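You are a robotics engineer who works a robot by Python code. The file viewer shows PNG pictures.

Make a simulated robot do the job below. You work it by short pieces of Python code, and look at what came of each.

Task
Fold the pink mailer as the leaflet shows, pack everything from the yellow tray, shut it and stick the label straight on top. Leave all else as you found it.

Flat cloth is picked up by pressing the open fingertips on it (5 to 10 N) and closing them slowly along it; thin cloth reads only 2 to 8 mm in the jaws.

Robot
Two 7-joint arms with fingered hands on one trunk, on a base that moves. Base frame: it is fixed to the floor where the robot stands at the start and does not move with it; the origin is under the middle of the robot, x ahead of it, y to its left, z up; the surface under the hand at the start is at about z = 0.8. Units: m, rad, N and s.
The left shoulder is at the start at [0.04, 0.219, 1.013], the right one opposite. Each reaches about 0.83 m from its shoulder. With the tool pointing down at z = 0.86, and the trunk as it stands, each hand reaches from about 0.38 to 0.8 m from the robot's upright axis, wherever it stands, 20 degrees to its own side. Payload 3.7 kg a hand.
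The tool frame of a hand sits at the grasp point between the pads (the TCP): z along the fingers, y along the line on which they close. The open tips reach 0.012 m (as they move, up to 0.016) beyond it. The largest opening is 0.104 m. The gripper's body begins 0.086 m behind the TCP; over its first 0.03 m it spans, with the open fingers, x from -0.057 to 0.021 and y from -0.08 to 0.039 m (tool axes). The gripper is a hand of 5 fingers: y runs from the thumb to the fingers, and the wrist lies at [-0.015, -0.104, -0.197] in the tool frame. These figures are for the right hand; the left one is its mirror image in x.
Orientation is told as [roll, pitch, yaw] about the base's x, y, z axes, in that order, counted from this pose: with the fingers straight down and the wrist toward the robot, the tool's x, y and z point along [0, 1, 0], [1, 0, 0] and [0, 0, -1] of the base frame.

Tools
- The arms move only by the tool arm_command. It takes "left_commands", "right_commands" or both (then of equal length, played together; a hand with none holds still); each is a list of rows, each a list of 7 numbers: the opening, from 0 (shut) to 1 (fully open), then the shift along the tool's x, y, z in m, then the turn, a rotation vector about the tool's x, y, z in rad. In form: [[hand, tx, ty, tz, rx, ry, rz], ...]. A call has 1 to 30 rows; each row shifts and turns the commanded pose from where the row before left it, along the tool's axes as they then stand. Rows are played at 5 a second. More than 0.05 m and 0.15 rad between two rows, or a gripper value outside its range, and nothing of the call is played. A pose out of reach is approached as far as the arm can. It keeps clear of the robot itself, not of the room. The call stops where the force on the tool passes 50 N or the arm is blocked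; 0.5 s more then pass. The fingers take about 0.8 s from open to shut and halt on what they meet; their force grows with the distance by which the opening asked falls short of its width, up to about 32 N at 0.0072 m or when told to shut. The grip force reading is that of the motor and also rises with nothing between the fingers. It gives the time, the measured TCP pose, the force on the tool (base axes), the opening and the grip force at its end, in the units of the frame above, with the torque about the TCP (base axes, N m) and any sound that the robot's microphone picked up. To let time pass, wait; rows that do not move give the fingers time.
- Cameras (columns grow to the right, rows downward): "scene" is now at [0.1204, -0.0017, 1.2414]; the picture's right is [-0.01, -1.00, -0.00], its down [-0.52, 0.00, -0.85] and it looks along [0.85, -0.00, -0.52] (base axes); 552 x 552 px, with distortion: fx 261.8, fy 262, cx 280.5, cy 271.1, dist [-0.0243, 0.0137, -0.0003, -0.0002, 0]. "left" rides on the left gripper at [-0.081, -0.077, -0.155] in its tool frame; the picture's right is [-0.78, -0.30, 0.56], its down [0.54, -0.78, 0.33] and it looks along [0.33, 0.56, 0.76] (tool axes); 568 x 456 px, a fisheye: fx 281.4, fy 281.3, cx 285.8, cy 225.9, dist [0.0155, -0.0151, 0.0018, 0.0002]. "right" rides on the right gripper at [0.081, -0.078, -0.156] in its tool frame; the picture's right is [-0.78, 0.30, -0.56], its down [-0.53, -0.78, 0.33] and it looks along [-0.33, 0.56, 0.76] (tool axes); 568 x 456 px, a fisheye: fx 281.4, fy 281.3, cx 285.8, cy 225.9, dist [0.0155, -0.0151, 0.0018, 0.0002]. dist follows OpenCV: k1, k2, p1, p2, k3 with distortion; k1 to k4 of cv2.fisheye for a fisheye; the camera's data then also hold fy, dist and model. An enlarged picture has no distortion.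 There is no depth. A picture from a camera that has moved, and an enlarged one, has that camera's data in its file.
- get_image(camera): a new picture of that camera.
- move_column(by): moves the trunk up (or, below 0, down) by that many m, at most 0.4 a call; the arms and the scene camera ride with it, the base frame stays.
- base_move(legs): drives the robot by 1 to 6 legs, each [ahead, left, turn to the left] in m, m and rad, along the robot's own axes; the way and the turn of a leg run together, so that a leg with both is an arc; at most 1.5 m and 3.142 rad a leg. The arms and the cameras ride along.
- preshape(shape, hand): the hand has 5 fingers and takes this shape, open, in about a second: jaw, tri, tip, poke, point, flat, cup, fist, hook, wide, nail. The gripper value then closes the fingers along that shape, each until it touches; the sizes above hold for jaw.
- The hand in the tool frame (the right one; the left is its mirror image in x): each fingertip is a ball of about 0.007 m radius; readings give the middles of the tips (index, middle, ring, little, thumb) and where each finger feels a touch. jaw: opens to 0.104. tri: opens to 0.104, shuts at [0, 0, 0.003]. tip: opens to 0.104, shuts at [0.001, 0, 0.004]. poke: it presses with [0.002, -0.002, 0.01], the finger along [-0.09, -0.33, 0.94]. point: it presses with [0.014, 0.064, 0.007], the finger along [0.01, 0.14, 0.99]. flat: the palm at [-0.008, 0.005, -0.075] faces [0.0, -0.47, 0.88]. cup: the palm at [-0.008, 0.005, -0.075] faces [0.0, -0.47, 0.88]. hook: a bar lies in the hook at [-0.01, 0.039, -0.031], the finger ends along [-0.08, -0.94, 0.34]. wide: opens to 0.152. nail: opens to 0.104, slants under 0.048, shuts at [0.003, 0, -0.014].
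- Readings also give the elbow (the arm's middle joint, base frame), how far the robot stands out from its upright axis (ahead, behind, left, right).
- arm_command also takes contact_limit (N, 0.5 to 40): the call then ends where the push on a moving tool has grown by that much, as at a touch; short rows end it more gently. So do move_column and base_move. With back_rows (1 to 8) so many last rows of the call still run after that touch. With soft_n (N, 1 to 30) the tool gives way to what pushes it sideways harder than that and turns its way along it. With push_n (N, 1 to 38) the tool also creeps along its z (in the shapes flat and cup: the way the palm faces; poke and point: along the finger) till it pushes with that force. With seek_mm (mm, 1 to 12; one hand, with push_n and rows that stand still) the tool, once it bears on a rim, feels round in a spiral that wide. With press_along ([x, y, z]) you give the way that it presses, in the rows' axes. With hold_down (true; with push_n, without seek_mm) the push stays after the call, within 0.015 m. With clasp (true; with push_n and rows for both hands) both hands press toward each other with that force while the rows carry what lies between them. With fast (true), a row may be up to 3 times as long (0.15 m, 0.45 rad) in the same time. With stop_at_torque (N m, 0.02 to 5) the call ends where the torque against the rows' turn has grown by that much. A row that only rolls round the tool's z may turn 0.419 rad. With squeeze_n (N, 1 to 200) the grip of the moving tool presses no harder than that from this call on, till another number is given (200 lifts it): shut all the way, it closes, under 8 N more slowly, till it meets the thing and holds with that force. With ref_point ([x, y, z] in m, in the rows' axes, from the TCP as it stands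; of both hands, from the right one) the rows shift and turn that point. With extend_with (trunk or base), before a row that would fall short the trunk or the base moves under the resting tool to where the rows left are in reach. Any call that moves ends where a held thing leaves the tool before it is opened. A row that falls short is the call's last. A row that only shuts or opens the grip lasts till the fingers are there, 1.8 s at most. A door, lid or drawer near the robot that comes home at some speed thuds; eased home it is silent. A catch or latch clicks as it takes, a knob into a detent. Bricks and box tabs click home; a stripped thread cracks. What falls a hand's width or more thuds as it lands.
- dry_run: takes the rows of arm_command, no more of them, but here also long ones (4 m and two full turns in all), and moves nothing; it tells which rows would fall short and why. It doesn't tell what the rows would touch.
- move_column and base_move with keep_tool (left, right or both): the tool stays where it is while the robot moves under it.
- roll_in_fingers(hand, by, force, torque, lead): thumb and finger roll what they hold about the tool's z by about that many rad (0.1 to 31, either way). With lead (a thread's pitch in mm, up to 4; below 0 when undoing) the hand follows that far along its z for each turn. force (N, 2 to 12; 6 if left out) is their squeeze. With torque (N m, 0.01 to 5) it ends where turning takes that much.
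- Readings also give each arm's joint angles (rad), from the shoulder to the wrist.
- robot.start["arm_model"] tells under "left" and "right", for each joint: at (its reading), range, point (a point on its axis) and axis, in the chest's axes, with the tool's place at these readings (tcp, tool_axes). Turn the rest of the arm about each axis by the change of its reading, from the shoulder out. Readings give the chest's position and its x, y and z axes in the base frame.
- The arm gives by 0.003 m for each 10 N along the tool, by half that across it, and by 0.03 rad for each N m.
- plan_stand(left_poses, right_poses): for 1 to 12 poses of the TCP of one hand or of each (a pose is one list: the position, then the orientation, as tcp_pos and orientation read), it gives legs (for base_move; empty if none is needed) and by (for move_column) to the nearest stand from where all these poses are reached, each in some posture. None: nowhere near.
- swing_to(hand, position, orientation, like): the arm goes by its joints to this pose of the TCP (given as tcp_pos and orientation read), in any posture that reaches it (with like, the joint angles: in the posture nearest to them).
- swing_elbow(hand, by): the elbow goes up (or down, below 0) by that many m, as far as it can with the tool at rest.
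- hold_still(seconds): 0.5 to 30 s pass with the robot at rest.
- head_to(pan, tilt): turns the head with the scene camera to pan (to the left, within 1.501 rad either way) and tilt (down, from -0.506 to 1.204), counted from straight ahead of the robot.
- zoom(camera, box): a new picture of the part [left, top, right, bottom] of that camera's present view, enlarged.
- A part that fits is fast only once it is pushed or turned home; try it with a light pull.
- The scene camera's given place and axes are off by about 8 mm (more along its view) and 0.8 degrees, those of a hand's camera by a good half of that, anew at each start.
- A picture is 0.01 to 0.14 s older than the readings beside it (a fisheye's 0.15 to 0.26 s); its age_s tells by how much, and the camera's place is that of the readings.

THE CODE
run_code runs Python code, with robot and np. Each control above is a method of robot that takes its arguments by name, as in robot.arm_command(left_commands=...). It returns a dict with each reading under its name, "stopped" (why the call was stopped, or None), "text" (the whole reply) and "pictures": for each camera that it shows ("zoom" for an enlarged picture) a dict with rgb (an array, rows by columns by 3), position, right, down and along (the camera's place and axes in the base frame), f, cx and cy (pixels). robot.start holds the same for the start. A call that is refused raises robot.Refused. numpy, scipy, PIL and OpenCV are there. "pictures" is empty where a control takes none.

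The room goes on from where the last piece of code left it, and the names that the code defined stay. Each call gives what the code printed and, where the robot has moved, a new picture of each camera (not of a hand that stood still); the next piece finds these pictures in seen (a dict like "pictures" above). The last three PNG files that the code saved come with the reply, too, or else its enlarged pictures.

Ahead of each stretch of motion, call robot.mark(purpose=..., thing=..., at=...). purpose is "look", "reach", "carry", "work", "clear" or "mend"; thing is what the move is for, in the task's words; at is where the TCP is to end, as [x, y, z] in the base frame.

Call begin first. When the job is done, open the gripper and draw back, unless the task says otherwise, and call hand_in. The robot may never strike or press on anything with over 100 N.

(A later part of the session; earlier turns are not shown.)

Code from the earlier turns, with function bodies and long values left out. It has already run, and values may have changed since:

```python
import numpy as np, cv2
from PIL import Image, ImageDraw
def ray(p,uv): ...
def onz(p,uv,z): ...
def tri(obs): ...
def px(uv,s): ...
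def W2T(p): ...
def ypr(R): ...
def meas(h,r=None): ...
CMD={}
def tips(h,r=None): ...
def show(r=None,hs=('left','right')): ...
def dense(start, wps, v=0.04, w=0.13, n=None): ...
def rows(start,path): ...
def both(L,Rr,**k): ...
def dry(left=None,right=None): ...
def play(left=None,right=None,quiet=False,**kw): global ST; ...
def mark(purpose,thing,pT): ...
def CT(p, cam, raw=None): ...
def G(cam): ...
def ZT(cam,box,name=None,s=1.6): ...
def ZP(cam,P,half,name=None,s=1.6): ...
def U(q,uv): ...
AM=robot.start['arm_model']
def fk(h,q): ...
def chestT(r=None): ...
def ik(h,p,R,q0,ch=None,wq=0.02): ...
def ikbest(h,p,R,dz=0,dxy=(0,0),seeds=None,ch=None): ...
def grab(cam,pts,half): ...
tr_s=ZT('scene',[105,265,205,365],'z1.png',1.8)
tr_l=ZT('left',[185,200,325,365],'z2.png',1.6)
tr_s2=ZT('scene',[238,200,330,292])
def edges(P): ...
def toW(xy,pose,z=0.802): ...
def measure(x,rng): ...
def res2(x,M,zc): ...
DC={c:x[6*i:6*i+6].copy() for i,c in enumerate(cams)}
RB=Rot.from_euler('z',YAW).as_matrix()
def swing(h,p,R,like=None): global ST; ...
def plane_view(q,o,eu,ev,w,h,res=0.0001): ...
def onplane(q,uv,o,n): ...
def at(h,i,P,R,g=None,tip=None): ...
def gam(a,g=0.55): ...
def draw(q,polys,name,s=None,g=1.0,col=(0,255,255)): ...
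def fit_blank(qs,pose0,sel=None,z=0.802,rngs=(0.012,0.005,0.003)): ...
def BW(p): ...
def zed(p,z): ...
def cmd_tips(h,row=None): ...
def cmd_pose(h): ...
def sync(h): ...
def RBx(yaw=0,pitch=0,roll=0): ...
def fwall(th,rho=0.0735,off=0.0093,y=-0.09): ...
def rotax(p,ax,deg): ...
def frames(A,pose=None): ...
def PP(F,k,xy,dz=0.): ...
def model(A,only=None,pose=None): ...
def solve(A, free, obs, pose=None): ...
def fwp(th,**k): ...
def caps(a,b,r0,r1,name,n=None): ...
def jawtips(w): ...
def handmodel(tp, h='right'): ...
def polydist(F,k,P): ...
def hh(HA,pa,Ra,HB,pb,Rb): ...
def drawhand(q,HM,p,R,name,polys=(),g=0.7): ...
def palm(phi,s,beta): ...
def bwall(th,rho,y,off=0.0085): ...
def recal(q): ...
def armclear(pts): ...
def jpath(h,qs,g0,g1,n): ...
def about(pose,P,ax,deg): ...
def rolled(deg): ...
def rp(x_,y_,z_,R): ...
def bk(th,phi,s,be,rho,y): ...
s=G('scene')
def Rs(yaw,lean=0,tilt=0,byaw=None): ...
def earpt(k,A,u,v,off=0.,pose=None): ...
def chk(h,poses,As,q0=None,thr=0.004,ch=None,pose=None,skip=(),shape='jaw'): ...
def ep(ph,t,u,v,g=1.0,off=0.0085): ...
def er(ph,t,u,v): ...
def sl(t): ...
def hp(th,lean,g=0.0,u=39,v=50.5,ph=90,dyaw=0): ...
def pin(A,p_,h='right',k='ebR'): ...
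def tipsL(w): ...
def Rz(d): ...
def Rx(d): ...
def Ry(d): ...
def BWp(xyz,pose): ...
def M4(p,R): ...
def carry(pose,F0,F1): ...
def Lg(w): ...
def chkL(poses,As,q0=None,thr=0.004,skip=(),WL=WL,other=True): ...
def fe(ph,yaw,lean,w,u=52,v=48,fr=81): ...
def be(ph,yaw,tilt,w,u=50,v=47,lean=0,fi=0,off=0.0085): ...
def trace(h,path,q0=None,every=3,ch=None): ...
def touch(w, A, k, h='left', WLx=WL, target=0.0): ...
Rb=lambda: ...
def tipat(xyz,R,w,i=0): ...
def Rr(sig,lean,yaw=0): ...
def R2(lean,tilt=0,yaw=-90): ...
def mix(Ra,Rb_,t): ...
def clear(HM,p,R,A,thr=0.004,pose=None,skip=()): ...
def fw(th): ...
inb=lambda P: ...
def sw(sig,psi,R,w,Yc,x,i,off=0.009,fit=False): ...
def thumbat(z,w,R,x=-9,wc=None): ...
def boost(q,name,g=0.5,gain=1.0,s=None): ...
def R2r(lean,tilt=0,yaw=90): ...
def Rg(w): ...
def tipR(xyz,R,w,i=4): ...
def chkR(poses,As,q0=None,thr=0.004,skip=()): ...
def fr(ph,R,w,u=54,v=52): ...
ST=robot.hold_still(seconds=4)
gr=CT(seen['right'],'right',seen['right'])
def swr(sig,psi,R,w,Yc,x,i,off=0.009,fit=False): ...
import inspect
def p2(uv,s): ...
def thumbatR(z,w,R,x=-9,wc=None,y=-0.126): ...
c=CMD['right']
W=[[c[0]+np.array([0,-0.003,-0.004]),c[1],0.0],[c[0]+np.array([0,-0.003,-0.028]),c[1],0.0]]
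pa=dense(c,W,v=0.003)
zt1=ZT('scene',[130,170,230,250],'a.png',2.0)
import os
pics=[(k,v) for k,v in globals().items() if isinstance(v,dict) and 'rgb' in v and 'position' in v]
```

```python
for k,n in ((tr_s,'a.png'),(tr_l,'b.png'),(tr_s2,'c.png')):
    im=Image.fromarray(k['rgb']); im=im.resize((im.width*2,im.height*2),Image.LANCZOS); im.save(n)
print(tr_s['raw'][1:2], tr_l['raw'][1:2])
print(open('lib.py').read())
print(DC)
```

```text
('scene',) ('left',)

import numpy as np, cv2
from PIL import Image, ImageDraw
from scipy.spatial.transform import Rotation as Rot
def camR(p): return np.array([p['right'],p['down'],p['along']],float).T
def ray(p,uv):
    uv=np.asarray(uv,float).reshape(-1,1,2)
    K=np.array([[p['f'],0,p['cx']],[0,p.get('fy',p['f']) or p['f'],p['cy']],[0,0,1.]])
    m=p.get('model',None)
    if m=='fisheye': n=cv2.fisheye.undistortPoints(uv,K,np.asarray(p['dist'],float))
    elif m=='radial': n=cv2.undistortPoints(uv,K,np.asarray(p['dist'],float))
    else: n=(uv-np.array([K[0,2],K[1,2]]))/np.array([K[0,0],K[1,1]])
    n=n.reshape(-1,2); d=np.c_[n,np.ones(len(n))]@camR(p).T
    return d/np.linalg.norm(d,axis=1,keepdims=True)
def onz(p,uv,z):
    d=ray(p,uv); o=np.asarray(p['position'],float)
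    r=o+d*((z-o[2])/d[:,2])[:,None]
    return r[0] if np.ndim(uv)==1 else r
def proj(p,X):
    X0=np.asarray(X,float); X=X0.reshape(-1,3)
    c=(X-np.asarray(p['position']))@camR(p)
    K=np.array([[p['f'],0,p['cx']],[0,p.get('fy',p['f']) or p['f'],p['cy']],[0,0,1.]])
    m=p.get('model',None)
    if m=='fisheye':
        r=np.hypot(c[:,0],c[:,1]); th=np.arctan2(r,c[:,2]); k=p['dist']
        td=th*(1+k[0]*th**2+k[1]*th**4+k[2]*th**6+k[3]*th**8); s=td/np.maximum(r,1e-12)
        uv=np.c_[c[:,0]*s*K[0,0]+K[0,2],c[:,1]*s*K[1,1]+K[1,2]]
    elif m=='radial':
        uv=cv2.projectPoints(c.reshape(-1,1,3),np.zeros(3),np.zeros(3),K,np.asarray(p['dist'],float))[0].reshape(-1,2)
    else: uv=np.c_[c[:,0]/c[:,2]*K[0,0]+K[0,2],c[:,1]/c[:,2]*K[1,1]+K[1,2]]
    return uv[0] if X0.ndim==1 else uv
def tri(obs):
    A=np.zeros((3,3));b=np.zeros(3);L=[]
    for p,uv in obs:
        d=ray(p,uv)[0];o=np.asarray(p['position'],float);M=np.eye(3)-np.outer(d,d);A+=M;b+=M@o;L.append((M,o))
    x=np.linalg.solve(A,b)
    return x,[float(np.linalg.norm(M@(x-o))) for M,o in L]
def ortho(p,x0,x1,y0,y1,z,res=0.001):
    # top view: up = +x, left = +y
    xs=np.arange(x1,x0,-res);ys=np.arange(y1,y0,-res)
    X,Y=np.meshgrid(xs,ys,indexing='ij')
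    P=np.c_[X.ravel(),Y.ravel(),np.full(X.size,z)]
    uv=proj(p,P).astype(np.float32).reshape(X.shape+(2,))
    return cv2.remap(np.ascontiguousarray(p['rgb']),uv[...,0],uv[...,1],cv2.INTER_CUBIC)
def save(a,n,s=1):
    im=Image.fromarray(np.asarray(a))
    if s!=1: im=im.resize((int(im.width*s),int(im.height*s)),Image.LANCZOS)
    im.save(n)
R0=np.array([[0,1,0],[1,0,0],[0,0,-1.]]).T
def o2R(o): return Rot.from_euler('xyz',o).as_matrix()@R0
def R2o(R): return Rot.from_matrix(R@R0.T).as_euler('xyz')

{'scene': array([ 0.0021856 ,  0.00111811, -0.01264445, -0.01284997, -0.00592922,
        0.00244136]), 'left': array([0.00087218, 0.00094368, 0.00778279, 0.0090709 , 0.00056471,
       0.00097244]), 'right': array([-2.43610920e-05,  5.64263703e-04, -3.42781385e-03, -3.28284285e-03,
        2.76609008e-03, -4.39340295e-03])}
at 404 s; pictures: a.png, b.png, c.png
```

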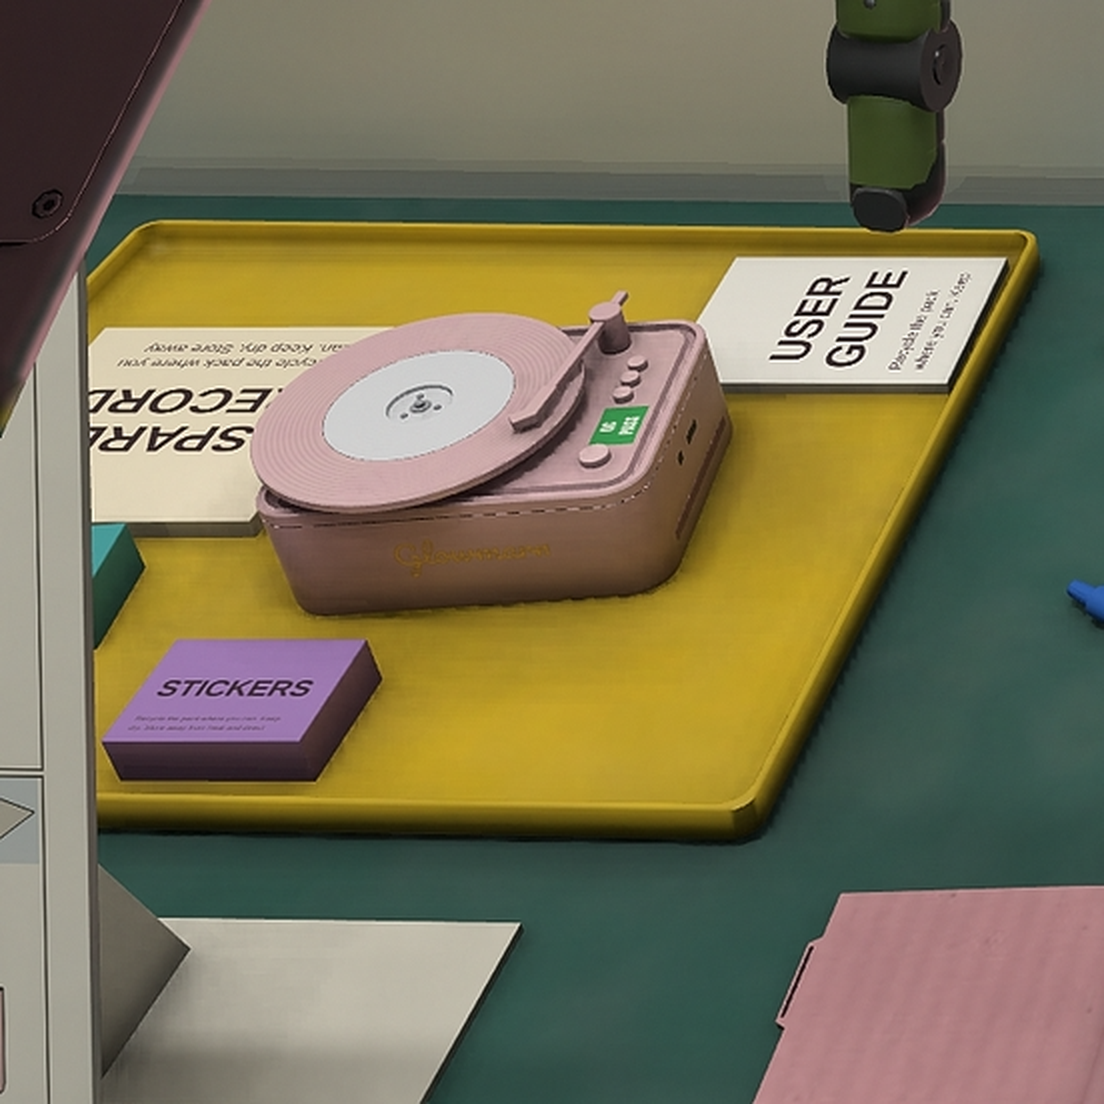

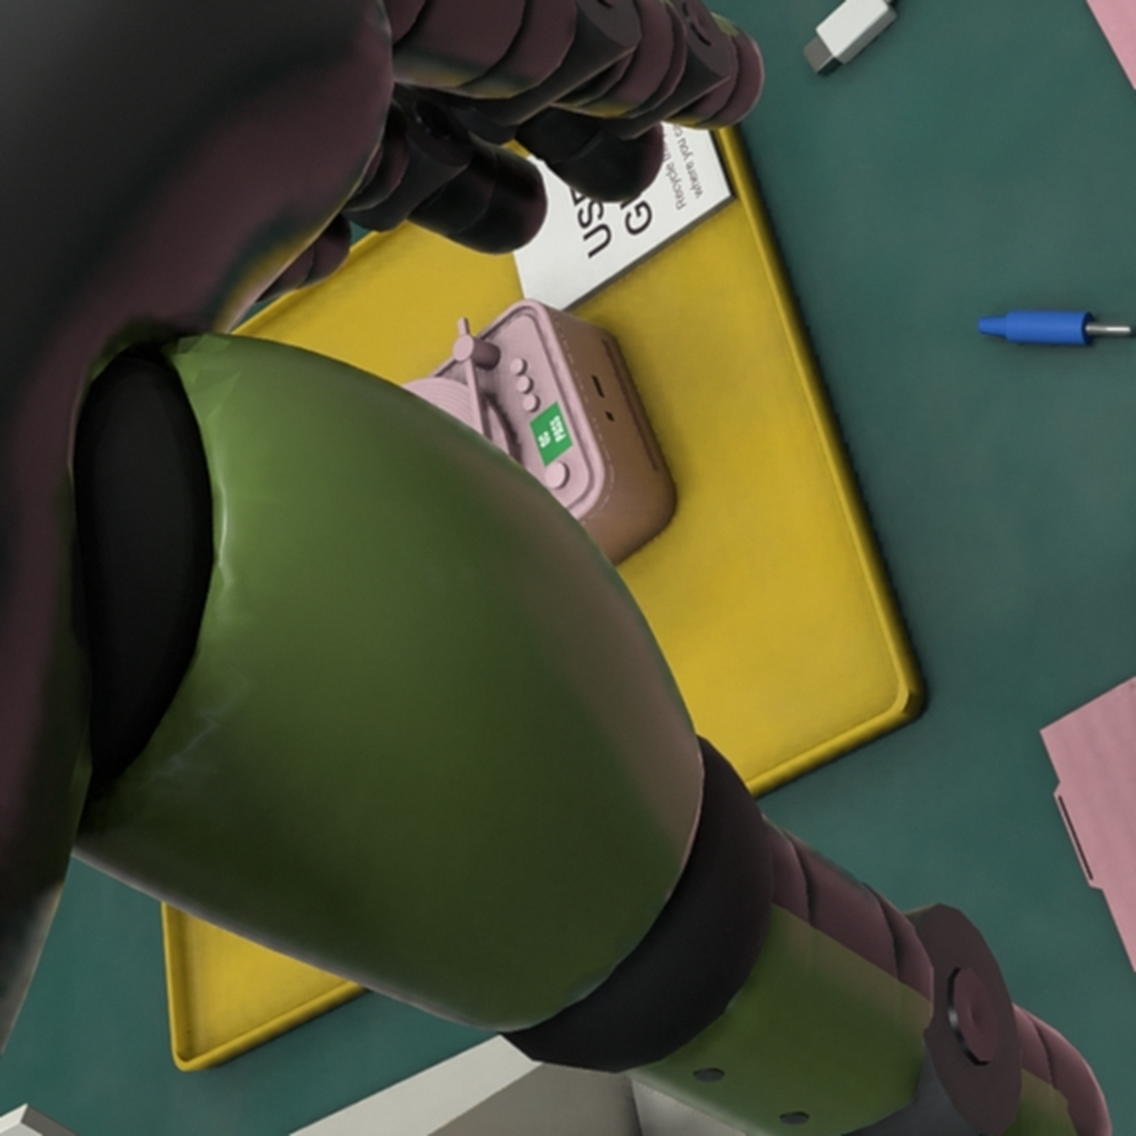

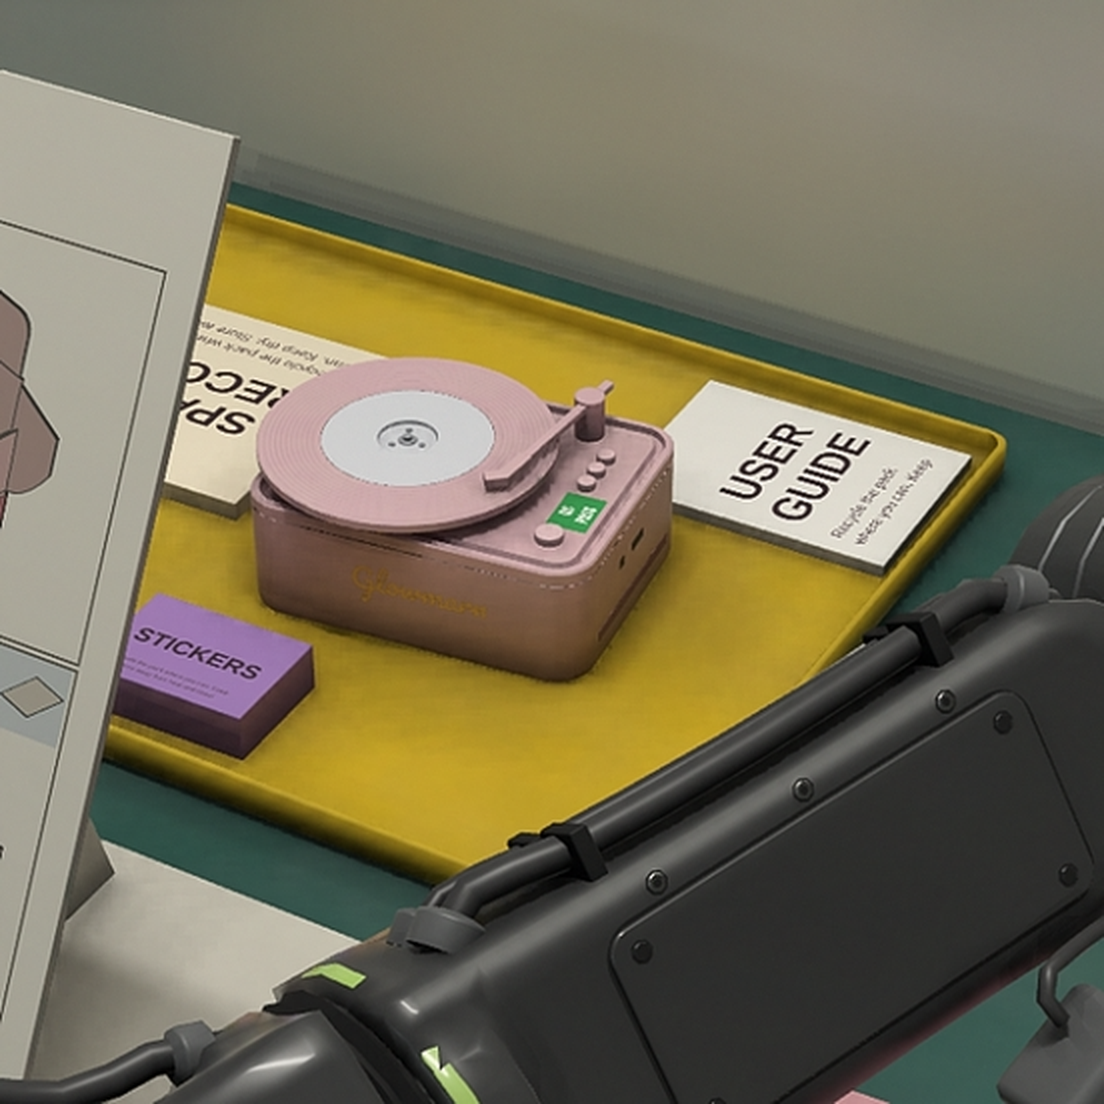

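```python
def re_(q,s=2):
    p,cam,raw=q['raw']; r=CT(p,cam,raw); r['s']=s; return r
Ts,Tl,Ts2=re_(tr_s),re_(tr_l),re_(tr_s2); zt1['s']=2.0
print(Ts['position'],Tl['position'],Ts2['position'])
def T3(name,*o):
    x,r=tri([U(q,uv) for q,uv in o]); print(name,(x*1000).round(1),(np.array(r)*1000).round(1)); return x
T3('guide near right top',(Ts,(948,385)),(Tl,(732,193)),(Ts2,(884,567)),(zt1,(815,452)))
T3('tray corner near right top',(Ts,(738,808)),(Tl,(908,700)),(zt1,(685,765)))
T3('knob big',(Ts,(594,455)),(Tl,(555,474)),(Ts2,(548,533)),(zt1,(517,483)))
T3('arm post top',(Ts,(606,313)),(Tl,(463,347)),(Ts2,(590,396)),(zt1,(505,367)))
T3('blue plug end',(Ts,(1070,590)),(Tl,(980,326)))
def O(q,uv,z): return (onz(q,px(uv,q['s']),z)*1000).round(1)
for z in (0.808,):
    print('guide',[O(Ts,u,z).tolist() for u in ((948,385),(1006,258),(735,258))],[O(Ts2,u,z).tolist() for u in ((884,567),(971,459),(710,380))])
    print('record',[O(Ts,u,z).tolist() for u in ((104,327),(250,523),(395,327))])
print('stickers bottom',[O(Ts,u,0.803).tolist() for u in ((120,779),(318,780),(382,678))],'top',[O(Ts,u,0.817).tolist() for u in ((103,742),(301,742),(366,640),(177,640))])
print('usb bottom',O(Ts,(145,565),0.803),'top',O(Ts,(126,524),0.822))
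print('tray',[O(Ts,u,0.810).tolist() for u in ((745,812),(1035,235),(152,222))],O(Tl,(183,1066),0.810))
print('speaker bottom',[O(Ts,u,0.803).tolist() for u in ((305,613),(670,590),(732,430))])
print('leaf top right',); T3('leaf top',(Ts2,(236,135)),(zt1,(130,88)))
print('foot',O(Ts,(521,923),0.803))
```

```text
[-0.45286727 -0.00339414  1.38624585] [-0.05675097  0.09857893  1.25667108] [-0.46699121  0.03630594  1.37348446]
guide near right top [279.8 321.2 804.9] [0.1 0.2 0.7 0.5]
tray corner near right top [ 91.2 321.7 808.4] [1.  1.2 0.6]
knob big [199.  395.7 843. ] [0.2 0.2 0.5 0.5]
arm post top [254.6 411.7 853.9] [0.5 0.4 0.5 0.4]
blue plug end [185.  257.3 801.8] [0.2 0.2]
guide [[275.7, 319.5, 808.0], [345.9, 319.9, 808.0], [346.6, 414.2, 808.0]] [[276.4, 320.3, 808.0], [344.3, 319.7, 808.0], [346.9, 414.5, 808.0]]
record [[308.6, 613.0, 808.0], [209.5, 514.2, 808.0], [308.0, 514.8, 808.0]]
stickers bottom [[108.8, 501.5, 803.0], [108.2, 446.1, 803.0], [147.8, 446.7, 803.0]] top [[109.1, 501.4, 817.0], [108.8, 446.8, 817.0], [148.7, 447.5, 817.0], [148.9, 501.9, 817.0]]
usb bottom [196.3 541.1 803. ] top [193.2 538.7 822. ]
tray [[89.3, 319.4, 810.0], [356.8, 312.4, 810.0], [366.9, 627.1, 810.0]] [ 99.  635.3 810. ]
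speaker bottom [[175.0, 482.1, 803.0], [184.4, 377.1, 803.0], [259.3, 385.3, 803.0]]
leaf top right
leaf top [  21.1  373.1 1060.6] [0.6 0.6]
foot [ 57.6 368.5 803. ]
at 404 s; pictures: none, as the robot has not moved
```

```python
qs2=G('scene')
for k,n in ((s,'a.png'),(qs2,'b.png')):
    im=Image.fromarray(gam(k['rgb'],0.6)); im=im.resize((im.width*2,im.height*2),Image.LANCZOS); im.save(n)
im=Image.fromarray(gam(gr['rgb'],0.6)); im=im.resize((im.width*2,im.height*2),Image.LANCZOS); im.save('c.png')
print(s['position'],qs2['position'],gr['position'])
print(robot.start['text'])
print(sorted(os.listdir('pics'))[:20],len(os.listdir('pics')))
```

```text
[-0.46786649  0.00823545  1.36471054] [-0.63320043  0.00900599  1.36340073] [-0.39911819 -0.35536026  0.77425298]
t: 0.0
left_tcp_pos: [0.5822, 0.1756, 0.9696]
left_orientation: [-0.001, 0.002, 0.0]
left_force: [0.3, 0.3, 0.6]
left_torque: [-0.01, 0.01, -0.02]
left_grip_width: 0.1036
left_finger_force: 0.1
left_shape: jaw
left_fingertips: [[-0.0061, 0.0577, 0.0044], [0.0106, 0.0586, 0.0038], [0.0279, 0.0602, 0.0], [0.0433, 0.0572, -0.0193], [0.0, -0.0591, 0.002]]
left_joint angles: [1.309, 0.393, -0.574, 1.557, 0.675, -1.92, 0.557]
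left_elbow: [0.3285, 0.3322, 0.9544]
right_tcp_pos: [0.4377, -0.34, 0.9934]
right_orientation: [0.002, 0.002, 0.002]
right_force: [0.1, -0.1, -1.0]
right_torque: [-0.01, -0.01, 0.02]
right_grip_width: 0.1036
right_finger_force: 0.1
right_shape: jaw
right_fingertips: [[0.006, 0.058, 0.0031], [-0.0112, 0.0588, 0.0039], [-0.0283, 0.0588, -0.0004], [-0.043, 0.057, -0.019], [-0.0003, -0.0583, 0.0023]]
right_joint angles: [-0.087, 2.094, 0.374, 1.976, 1.791, -1.044, 0.628]
right_elbow: [0.0716, -0.4904, 1.1761]
trunk travel left (down, up): [-0.25, 0.221]
robot x, y, heading: [-0.0005, -0.0, 0.001]
stands out: [0.657, 0.419, 0.405, 0.57]
chest position: [0.0013, -0.0006, 1.0118]
chest axes: [[1.0, 0.0, -0.0013], [0.0, 1.0, 0.0009], [0.0013, -0.0009, 1.0]]
head pan, tilt: [-0.005, 0.548]
['000_left.json', '000_left.png', '000_right.json', '000_right.png', '000_scene.json', '000_scene.png', '001_left.json', '001_left.png', '001_right.json', '001_right.png', '001_scene.json', '001_scene.png', '002_zoom.json', '002_zoom.png', '003_zoom.json', '003_zoom.png', '004_zoom.json', '004_zoom.png', '005_zoom.json', '005_zoom.png'] 1688
at 404 s; pictures: a.png, b.png, c.png
```

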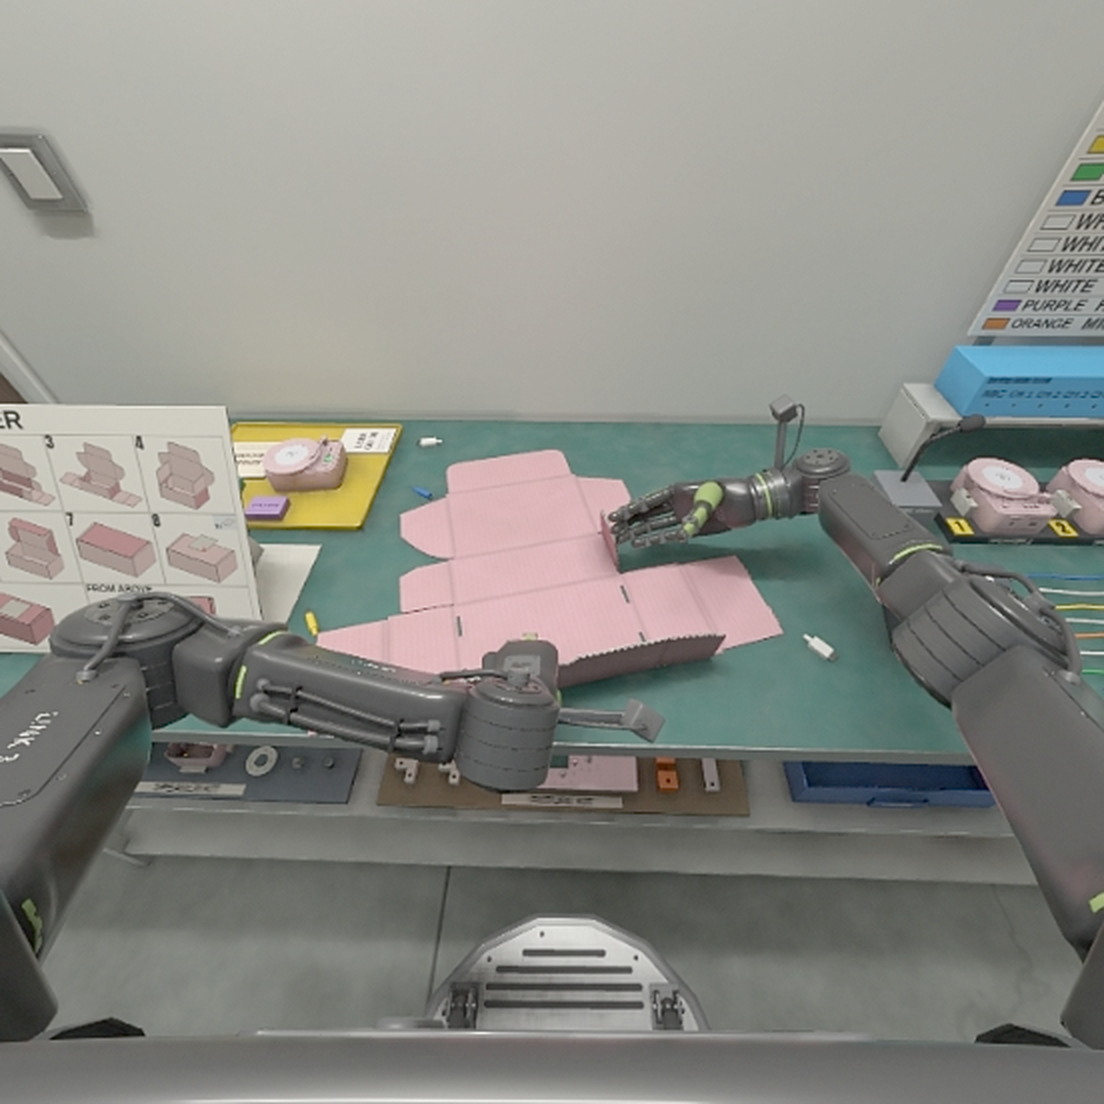

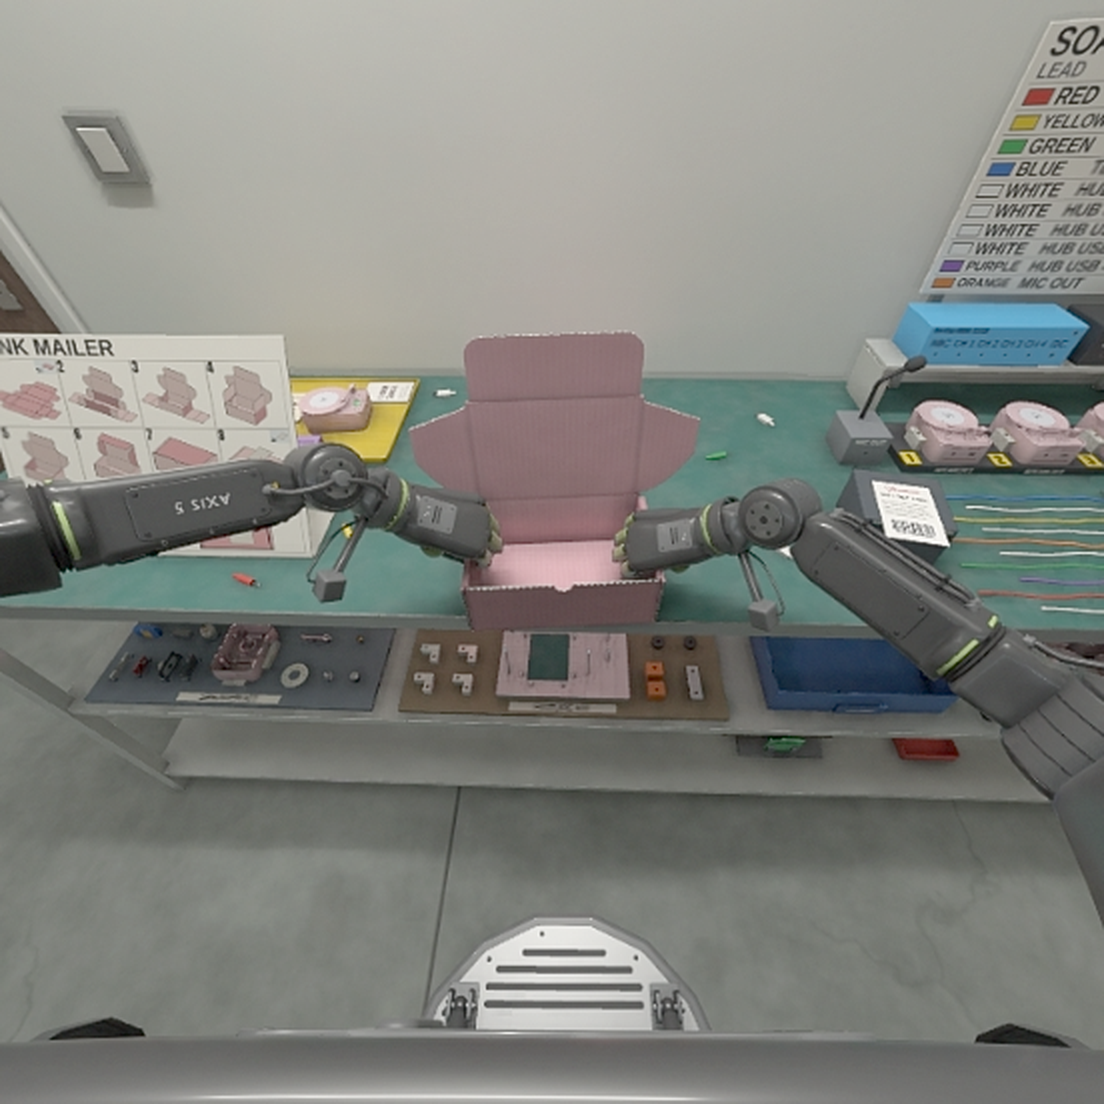

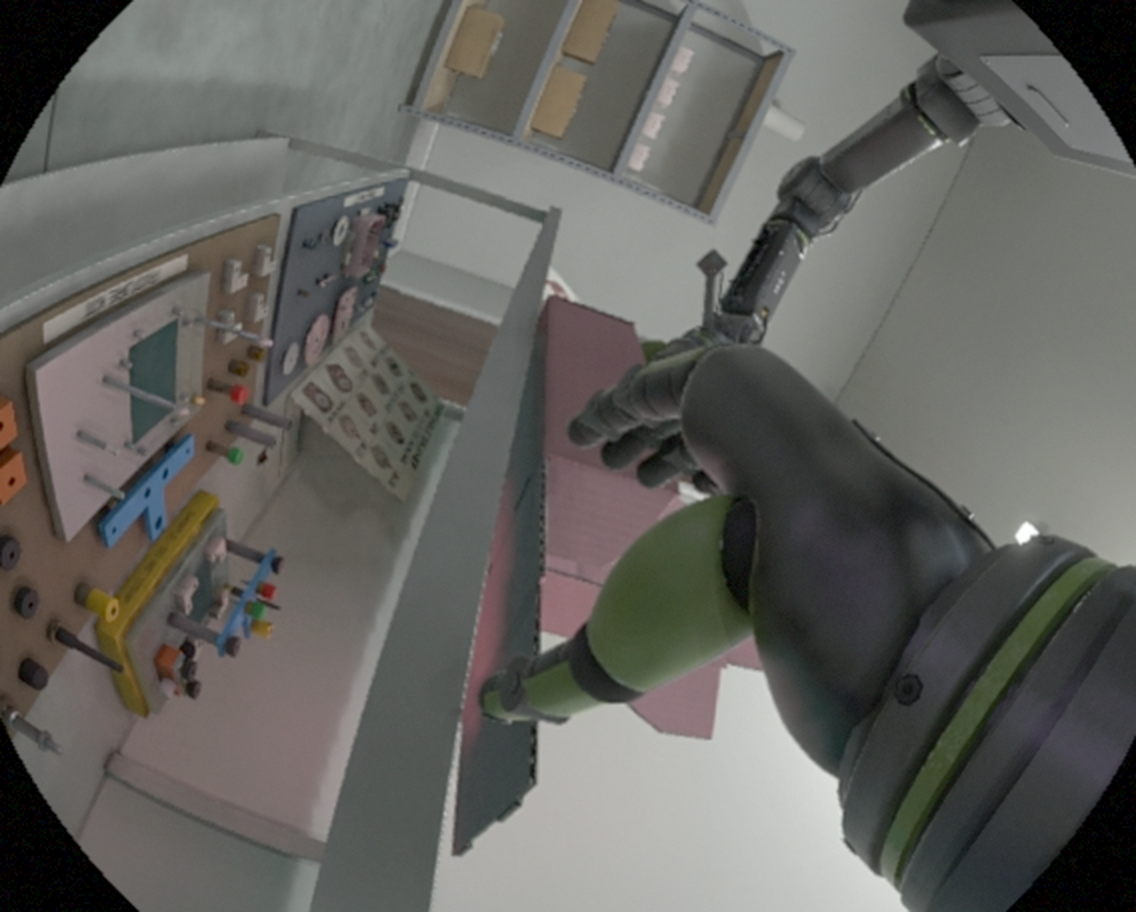

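```python
s0=dict(s,s=2); q2=dict(qs2,s=2); g2=dict(gr,s=2)
T3('board near left',(s0,(378,806)),(q2,(400,711)),(g2,(278,215)))
T3('board near right',(s0,(749,815)),(q2,(729,719)))
T3('leg foot',(s0,(147,864)),(q2,(183,787)),(g2,(262,134)))
def edgeX(o1,o2):
    # intersect two rays in the XZ plane (edge along Y)
    A=[];b=[]
    for q,uv in (o1,o2):
        d=ray(*U(q,uv))[0]; o=q['position']; A.append([d[2],-d[0]]); b.append(d[2]*o[0]-d[0]*o[2])
    return (np.linalg.solve(A,b)*1000).round()
print('lower shelf bottom edge',edgeX((s0,(560,870)),(q2,(560,790))))
print('lower shelf top edge',edgeX((s0,(560,864)),(q2,(560,783))))
print('upper shelf bottom edge',edgeX((s0,(560,832)),(q2,(560,731))))
print('upper shelf top edge',edgeX((s0,(560,822)),(q2,(560,721))))
for z in (0.1,0.15,0.2,0.25,0.3,0.35): print(z,O(q2,(565,917),z),O(q2,(425,1020),z))
print('bench left end',O(g2,(558,208),0.76) , T3('leg at shelf',(q2,(72,708)),(g2,(410,172))))
import glob,json
print(json.load(open('pics/000_left.json')))
```

```text
board near left [-190.8  320.8  434.3] [2.9 0.4 2.8]
board near right [-207.6 -292.6  438.3] [0.7 0.7]
leg foot [-190.4  960.1   14.7] [4.9 3.4 8.2]
lower shelf bottom edge [-214.   73.]
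lower shelf top edge [-210.  108.]
upper shelf bottom edge [-236.  453.]
upper shelf top edge [-228.  475.]
0.1 [-465.3   10.   100. ] [-618.6  261.5  100. ]
0.15 [-471.9   10.   150. ] [-619.2  251.5  150. ]
0.2 [-478.6    9.9  200. ] [-619.8  241.6  200. ]
0.25 [-485.2    9.9  250. ] [-620.3  231.6  250. ]
0.3 [-491.9    9.9  300. ] [-620.9  221.6  300. ]
0.35 [-498.5    9.8  350. ] [-621.5  211.6  350. ]
leg at shelf [-184.   955.6  428.7] [1.1 1.1]
bench left end [ -695.3 -2439.5   760. ] [-0.18401938  0.95557813  0.42868158]
{'position': [0.5032, 0.0959, 1.1239], 'right': [-0.2965, -0.7754, -0.5574], 'down': [-0.777, 0.5353, -0.3312], 'along': [0.5552, 0.335, -0.7613], 'f': 281.4, 'cx': 285.8, 'cy': 225.9, 'fy': 281.3, 'dist': [0.0155, -0.0151, 0.0018, 0.0002], 'model': 'fisheye', 'age_s': 0.22}
at 404 s; pictures: none, as the robot has not moved
```

```python
m=AM['left']
print(np.round(m['range'],2)); print(np.round(m['at'],2))
_,_,pts=fk('left',m['at']); print(pts.round(3)); print(np.round(m['axis'],2))
print(np.linalg.norm(pts[3]-pts[1]),np.linalg.norm(pts[5]-pts[3]))
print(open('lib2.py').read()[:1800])
print(open('printed.txt').read()[:300], os.path.getsize('printed.txt'))
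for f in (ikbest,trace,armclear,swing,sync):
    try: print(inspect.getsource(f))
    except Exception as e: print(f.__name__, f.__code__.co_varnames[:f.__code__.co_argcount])
```

```text
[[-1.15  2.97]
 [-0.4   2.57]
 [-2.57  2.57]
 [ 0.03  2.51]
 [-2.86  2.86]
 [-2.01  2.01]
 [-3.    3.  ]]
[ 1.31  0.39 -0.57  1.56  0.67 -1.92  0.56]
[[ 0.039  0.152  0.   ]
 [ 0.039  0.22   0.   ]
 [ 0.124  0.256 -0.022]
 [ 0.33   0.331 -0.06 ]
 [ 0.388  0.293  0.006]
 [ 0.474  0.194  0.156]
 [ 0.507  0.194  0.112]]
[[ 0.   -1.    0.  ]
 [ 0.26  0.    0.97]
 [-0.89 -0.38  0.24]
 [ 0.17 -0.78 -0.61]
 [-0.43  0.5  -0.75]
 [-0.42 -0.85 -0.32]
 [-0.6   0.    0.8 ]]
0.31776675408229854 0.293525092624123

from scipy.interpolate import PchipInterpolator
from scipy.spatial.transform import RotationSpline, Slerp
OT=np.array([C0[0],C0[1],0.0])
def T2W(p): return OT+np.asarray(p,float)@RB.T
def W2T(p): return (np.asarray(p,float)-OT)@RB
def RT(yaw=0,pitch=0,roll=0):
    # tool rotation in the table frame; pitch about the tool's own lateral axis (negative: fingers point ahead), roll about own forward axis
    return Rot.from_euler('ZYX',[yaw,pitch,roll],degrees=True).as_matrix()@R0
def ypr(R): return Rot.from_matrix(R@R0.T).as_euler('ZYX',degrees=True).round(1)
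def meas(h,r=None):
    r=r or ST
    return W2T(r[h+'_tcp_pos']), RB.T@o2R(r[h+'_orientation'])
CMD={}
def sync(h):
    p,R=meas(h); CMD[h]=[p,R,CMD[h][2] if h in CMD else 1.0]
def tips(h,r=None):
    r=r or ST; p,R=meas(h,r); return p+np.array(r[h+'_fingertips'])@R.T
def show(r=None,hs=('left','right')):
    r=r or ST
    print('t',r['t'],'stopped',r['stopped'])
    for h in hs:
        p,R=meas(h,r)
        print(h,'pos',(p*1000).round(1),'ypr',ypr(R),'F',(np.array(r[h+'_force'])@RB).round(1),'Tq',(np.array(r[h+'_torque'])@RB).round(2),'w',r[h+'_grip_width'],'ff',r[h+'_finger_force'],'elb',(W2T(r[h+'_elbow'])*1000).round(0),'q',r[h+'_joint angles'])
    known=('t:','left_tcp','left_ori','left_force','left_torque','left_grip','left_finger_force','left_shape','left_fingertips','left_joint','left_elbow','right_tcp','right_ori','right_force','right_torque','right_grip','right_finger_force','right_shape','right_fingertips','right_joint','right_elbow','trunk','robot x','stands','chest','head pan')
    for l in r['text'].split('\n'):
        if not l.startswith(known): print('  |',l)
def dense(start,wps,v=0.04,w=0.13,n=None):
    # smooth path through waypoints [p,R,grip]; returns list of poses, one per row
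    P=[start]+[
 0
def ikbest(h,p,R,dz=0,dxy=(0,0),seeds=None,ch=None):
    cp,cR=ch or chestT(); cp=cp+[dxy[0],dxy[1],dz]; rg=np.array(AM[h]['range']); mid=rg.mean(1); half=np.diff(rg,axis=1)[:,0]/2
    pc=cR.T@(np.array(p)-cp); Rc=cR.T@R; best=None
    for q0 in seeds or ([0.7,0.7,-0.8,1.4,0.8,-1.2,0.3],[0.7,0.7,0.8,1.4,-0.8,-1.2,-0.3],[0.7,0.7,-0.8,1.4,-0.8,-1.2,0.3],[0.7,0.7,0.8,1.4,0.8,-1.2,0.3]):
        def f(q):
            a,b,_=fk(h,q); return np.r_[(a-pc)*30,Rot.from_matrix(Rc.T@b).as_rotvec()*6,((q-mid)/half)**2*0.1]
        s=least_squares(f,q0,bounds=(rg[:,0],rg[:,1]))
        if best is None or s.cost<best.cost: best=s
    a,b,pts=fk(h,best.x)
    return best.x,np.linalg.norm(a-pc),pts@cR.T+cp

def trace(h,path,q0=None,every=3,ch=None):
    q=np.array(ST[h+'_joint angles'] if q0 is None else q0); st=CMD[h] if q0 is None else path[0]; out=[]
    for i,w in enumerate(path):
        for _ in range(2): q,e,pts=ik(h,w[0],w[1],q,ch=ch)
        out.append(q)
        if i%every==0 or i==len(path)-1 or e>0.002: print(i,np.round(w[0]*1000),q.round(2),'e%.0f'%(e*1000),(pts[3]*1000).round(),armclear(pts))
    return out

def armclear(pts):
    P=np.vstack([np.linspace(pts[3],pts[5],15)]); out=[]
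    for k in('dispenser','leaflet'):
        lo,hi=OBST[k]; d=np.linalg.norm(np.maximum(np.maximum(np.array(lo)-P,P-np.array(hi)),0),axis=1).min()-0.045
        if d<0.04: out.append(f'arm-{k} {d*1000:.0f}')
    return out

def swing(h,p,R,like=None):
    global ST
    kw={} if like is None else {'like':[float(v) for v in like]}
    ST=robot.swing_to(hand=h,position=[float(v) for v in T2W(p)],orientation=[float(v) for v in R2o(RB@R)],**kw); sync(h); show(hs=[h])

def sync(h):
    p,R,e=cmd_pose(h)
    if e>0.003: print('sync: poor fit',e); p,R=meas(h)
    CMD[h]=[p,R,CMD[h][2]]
at 404 s; pictures: none, as the robot has not moved
```

```python
def load(n,cam):
    j=json.load(open(f'pics/{n}.json')); j['rgb']=np.array(Image.open(f'pics/{n}.png').convert('RGB'))
    for k in('position','right','down','along'): j[k]=np.array(j[k])
    q=CT(j,cam,j); q['s']=2; return q
out=[]
for f in sorted(glob.glob('pics/*_left.json')):
    j=json.load(open(f)); p=W2T(j['position']); a=np.array(j['along'])@RB
    d=np.array([0.05,0.5,0.9])-p; c=d@a/np.linalg.norm(d)
    if c>0.5: out.append((f[5:8],tuple(p.round(2)),round(c,2)))
seenp=set()
for o in out:
    if o[1] not in seenp: print(o); seenp.add(o[1])
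out=[]
for f in sorted(glob.glob('pics/*_right.json')):
    j=json.load(open(f)); p=W2T(j['position']); a=np.array(j['along'])@RB
    d=np.array([0.05,0.5,0.9])-p; c=d@a/np.linalg.norm(d)
    if c>0.6 and p[0]>-0.05: out.append((f[5:8],tuple(p.round(2).tolist()),round(c,2)))
for o in out:
    if o[1] not in seenp: print('R',o); seenp.add(o[1])
```

```text
('000', (np.float64(-0.19), np.float64(0.15), np.float64(1.12)), np.float64(0.92))
('032', (np.float64(-0.06), np.float64(0.1), np.float64(1.12)), np.float64(0.77))
('047', (np.float64(-0.06), np.float64(0.1), np.float64(1.26)), np.float64(0.86))
('308', (np.float64(-0.07), np.float64(0.14), np.float64(0.97)), np.float64(0.61))
('322', (np.float64(-0.18), np.float64(0.15), np.float64(0.97)), np.float64(0.66))
('478', (np.float64(-0.26), np.float64(-0.04), np.float64(1.08)), np.float64(0.76))
('488', (np.float64(-0.28), np.float64(-0.05), np.float64(1.0)), np.float64(0.73))
('491', (np.float64(-0.28), np.float64(-0.05), np.float64(1.01)), np.float64(0.73))
('512', (np.float64(-0.28), np.float64(-0.02), np.float64(1.03)), np.float64(0.69))
('522', (np.float64(-0.28), np.float64(-0.01), np.float64(1.03)), np.float64(0.63))
('564', (np.float64(-0.29), np.float64(-0.05), np.float64(0.96)), np.float64(0.67))
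('566', (np.float64(-0.29), np.float64(-0.05), np.float64(0.97)), np.float64(0.67))
('568', (np.float64(-0.28), np.float64(-0.05), np.float64(0.96)), np.float64(0.67))
('657', (np.float64(-0.29), np.float64(-0.04), np.float64(1.0)), np.float64(0.77))
('680', (np.float64(-0.35), np.float64(-0.0), np.float64(1.01)), np.float64(0.71))
('704', (np.float64(-0.19), np.float64(0.22), np.float64(1.03)), np.float64(0.55))
('710', (np.float64(-0.19), np.float64(0.05), np.float64(1.01)), np.float64(0.81))
('713', (np.float64(-0.24), np.float64(-0.03), np.float64(1.0)), np.float64(0.82))
R ('488', (0.09, -0.39, 0.93), np.float64(0.91))
R ('491', (0.1, -0.37, 0.96), np.float64(0.86))
R ('528', (0.09, -0.28, 0.98), np.float64(0.8))
R ('568', (0.06, -0.23, 1.02), np.float64(0.89))
at 404 s; pictures: none, as the robot has not moved
```

```python
La=load('047_left','left'); Lb=load('032_left','left'); Ra=load('488_right','right')
for k,n in ((La,'a.png'),(Lb,'b.png'),(Ra,'c.png')):
    im=Image.fromarray(gam(k['rgb'],0.8)); im=im.resize((im.width*2,im.height*2),Image.LANCZOS); im.save(n)
```

```text
at 404 s; pictures: a.png, b.png, c.png
```

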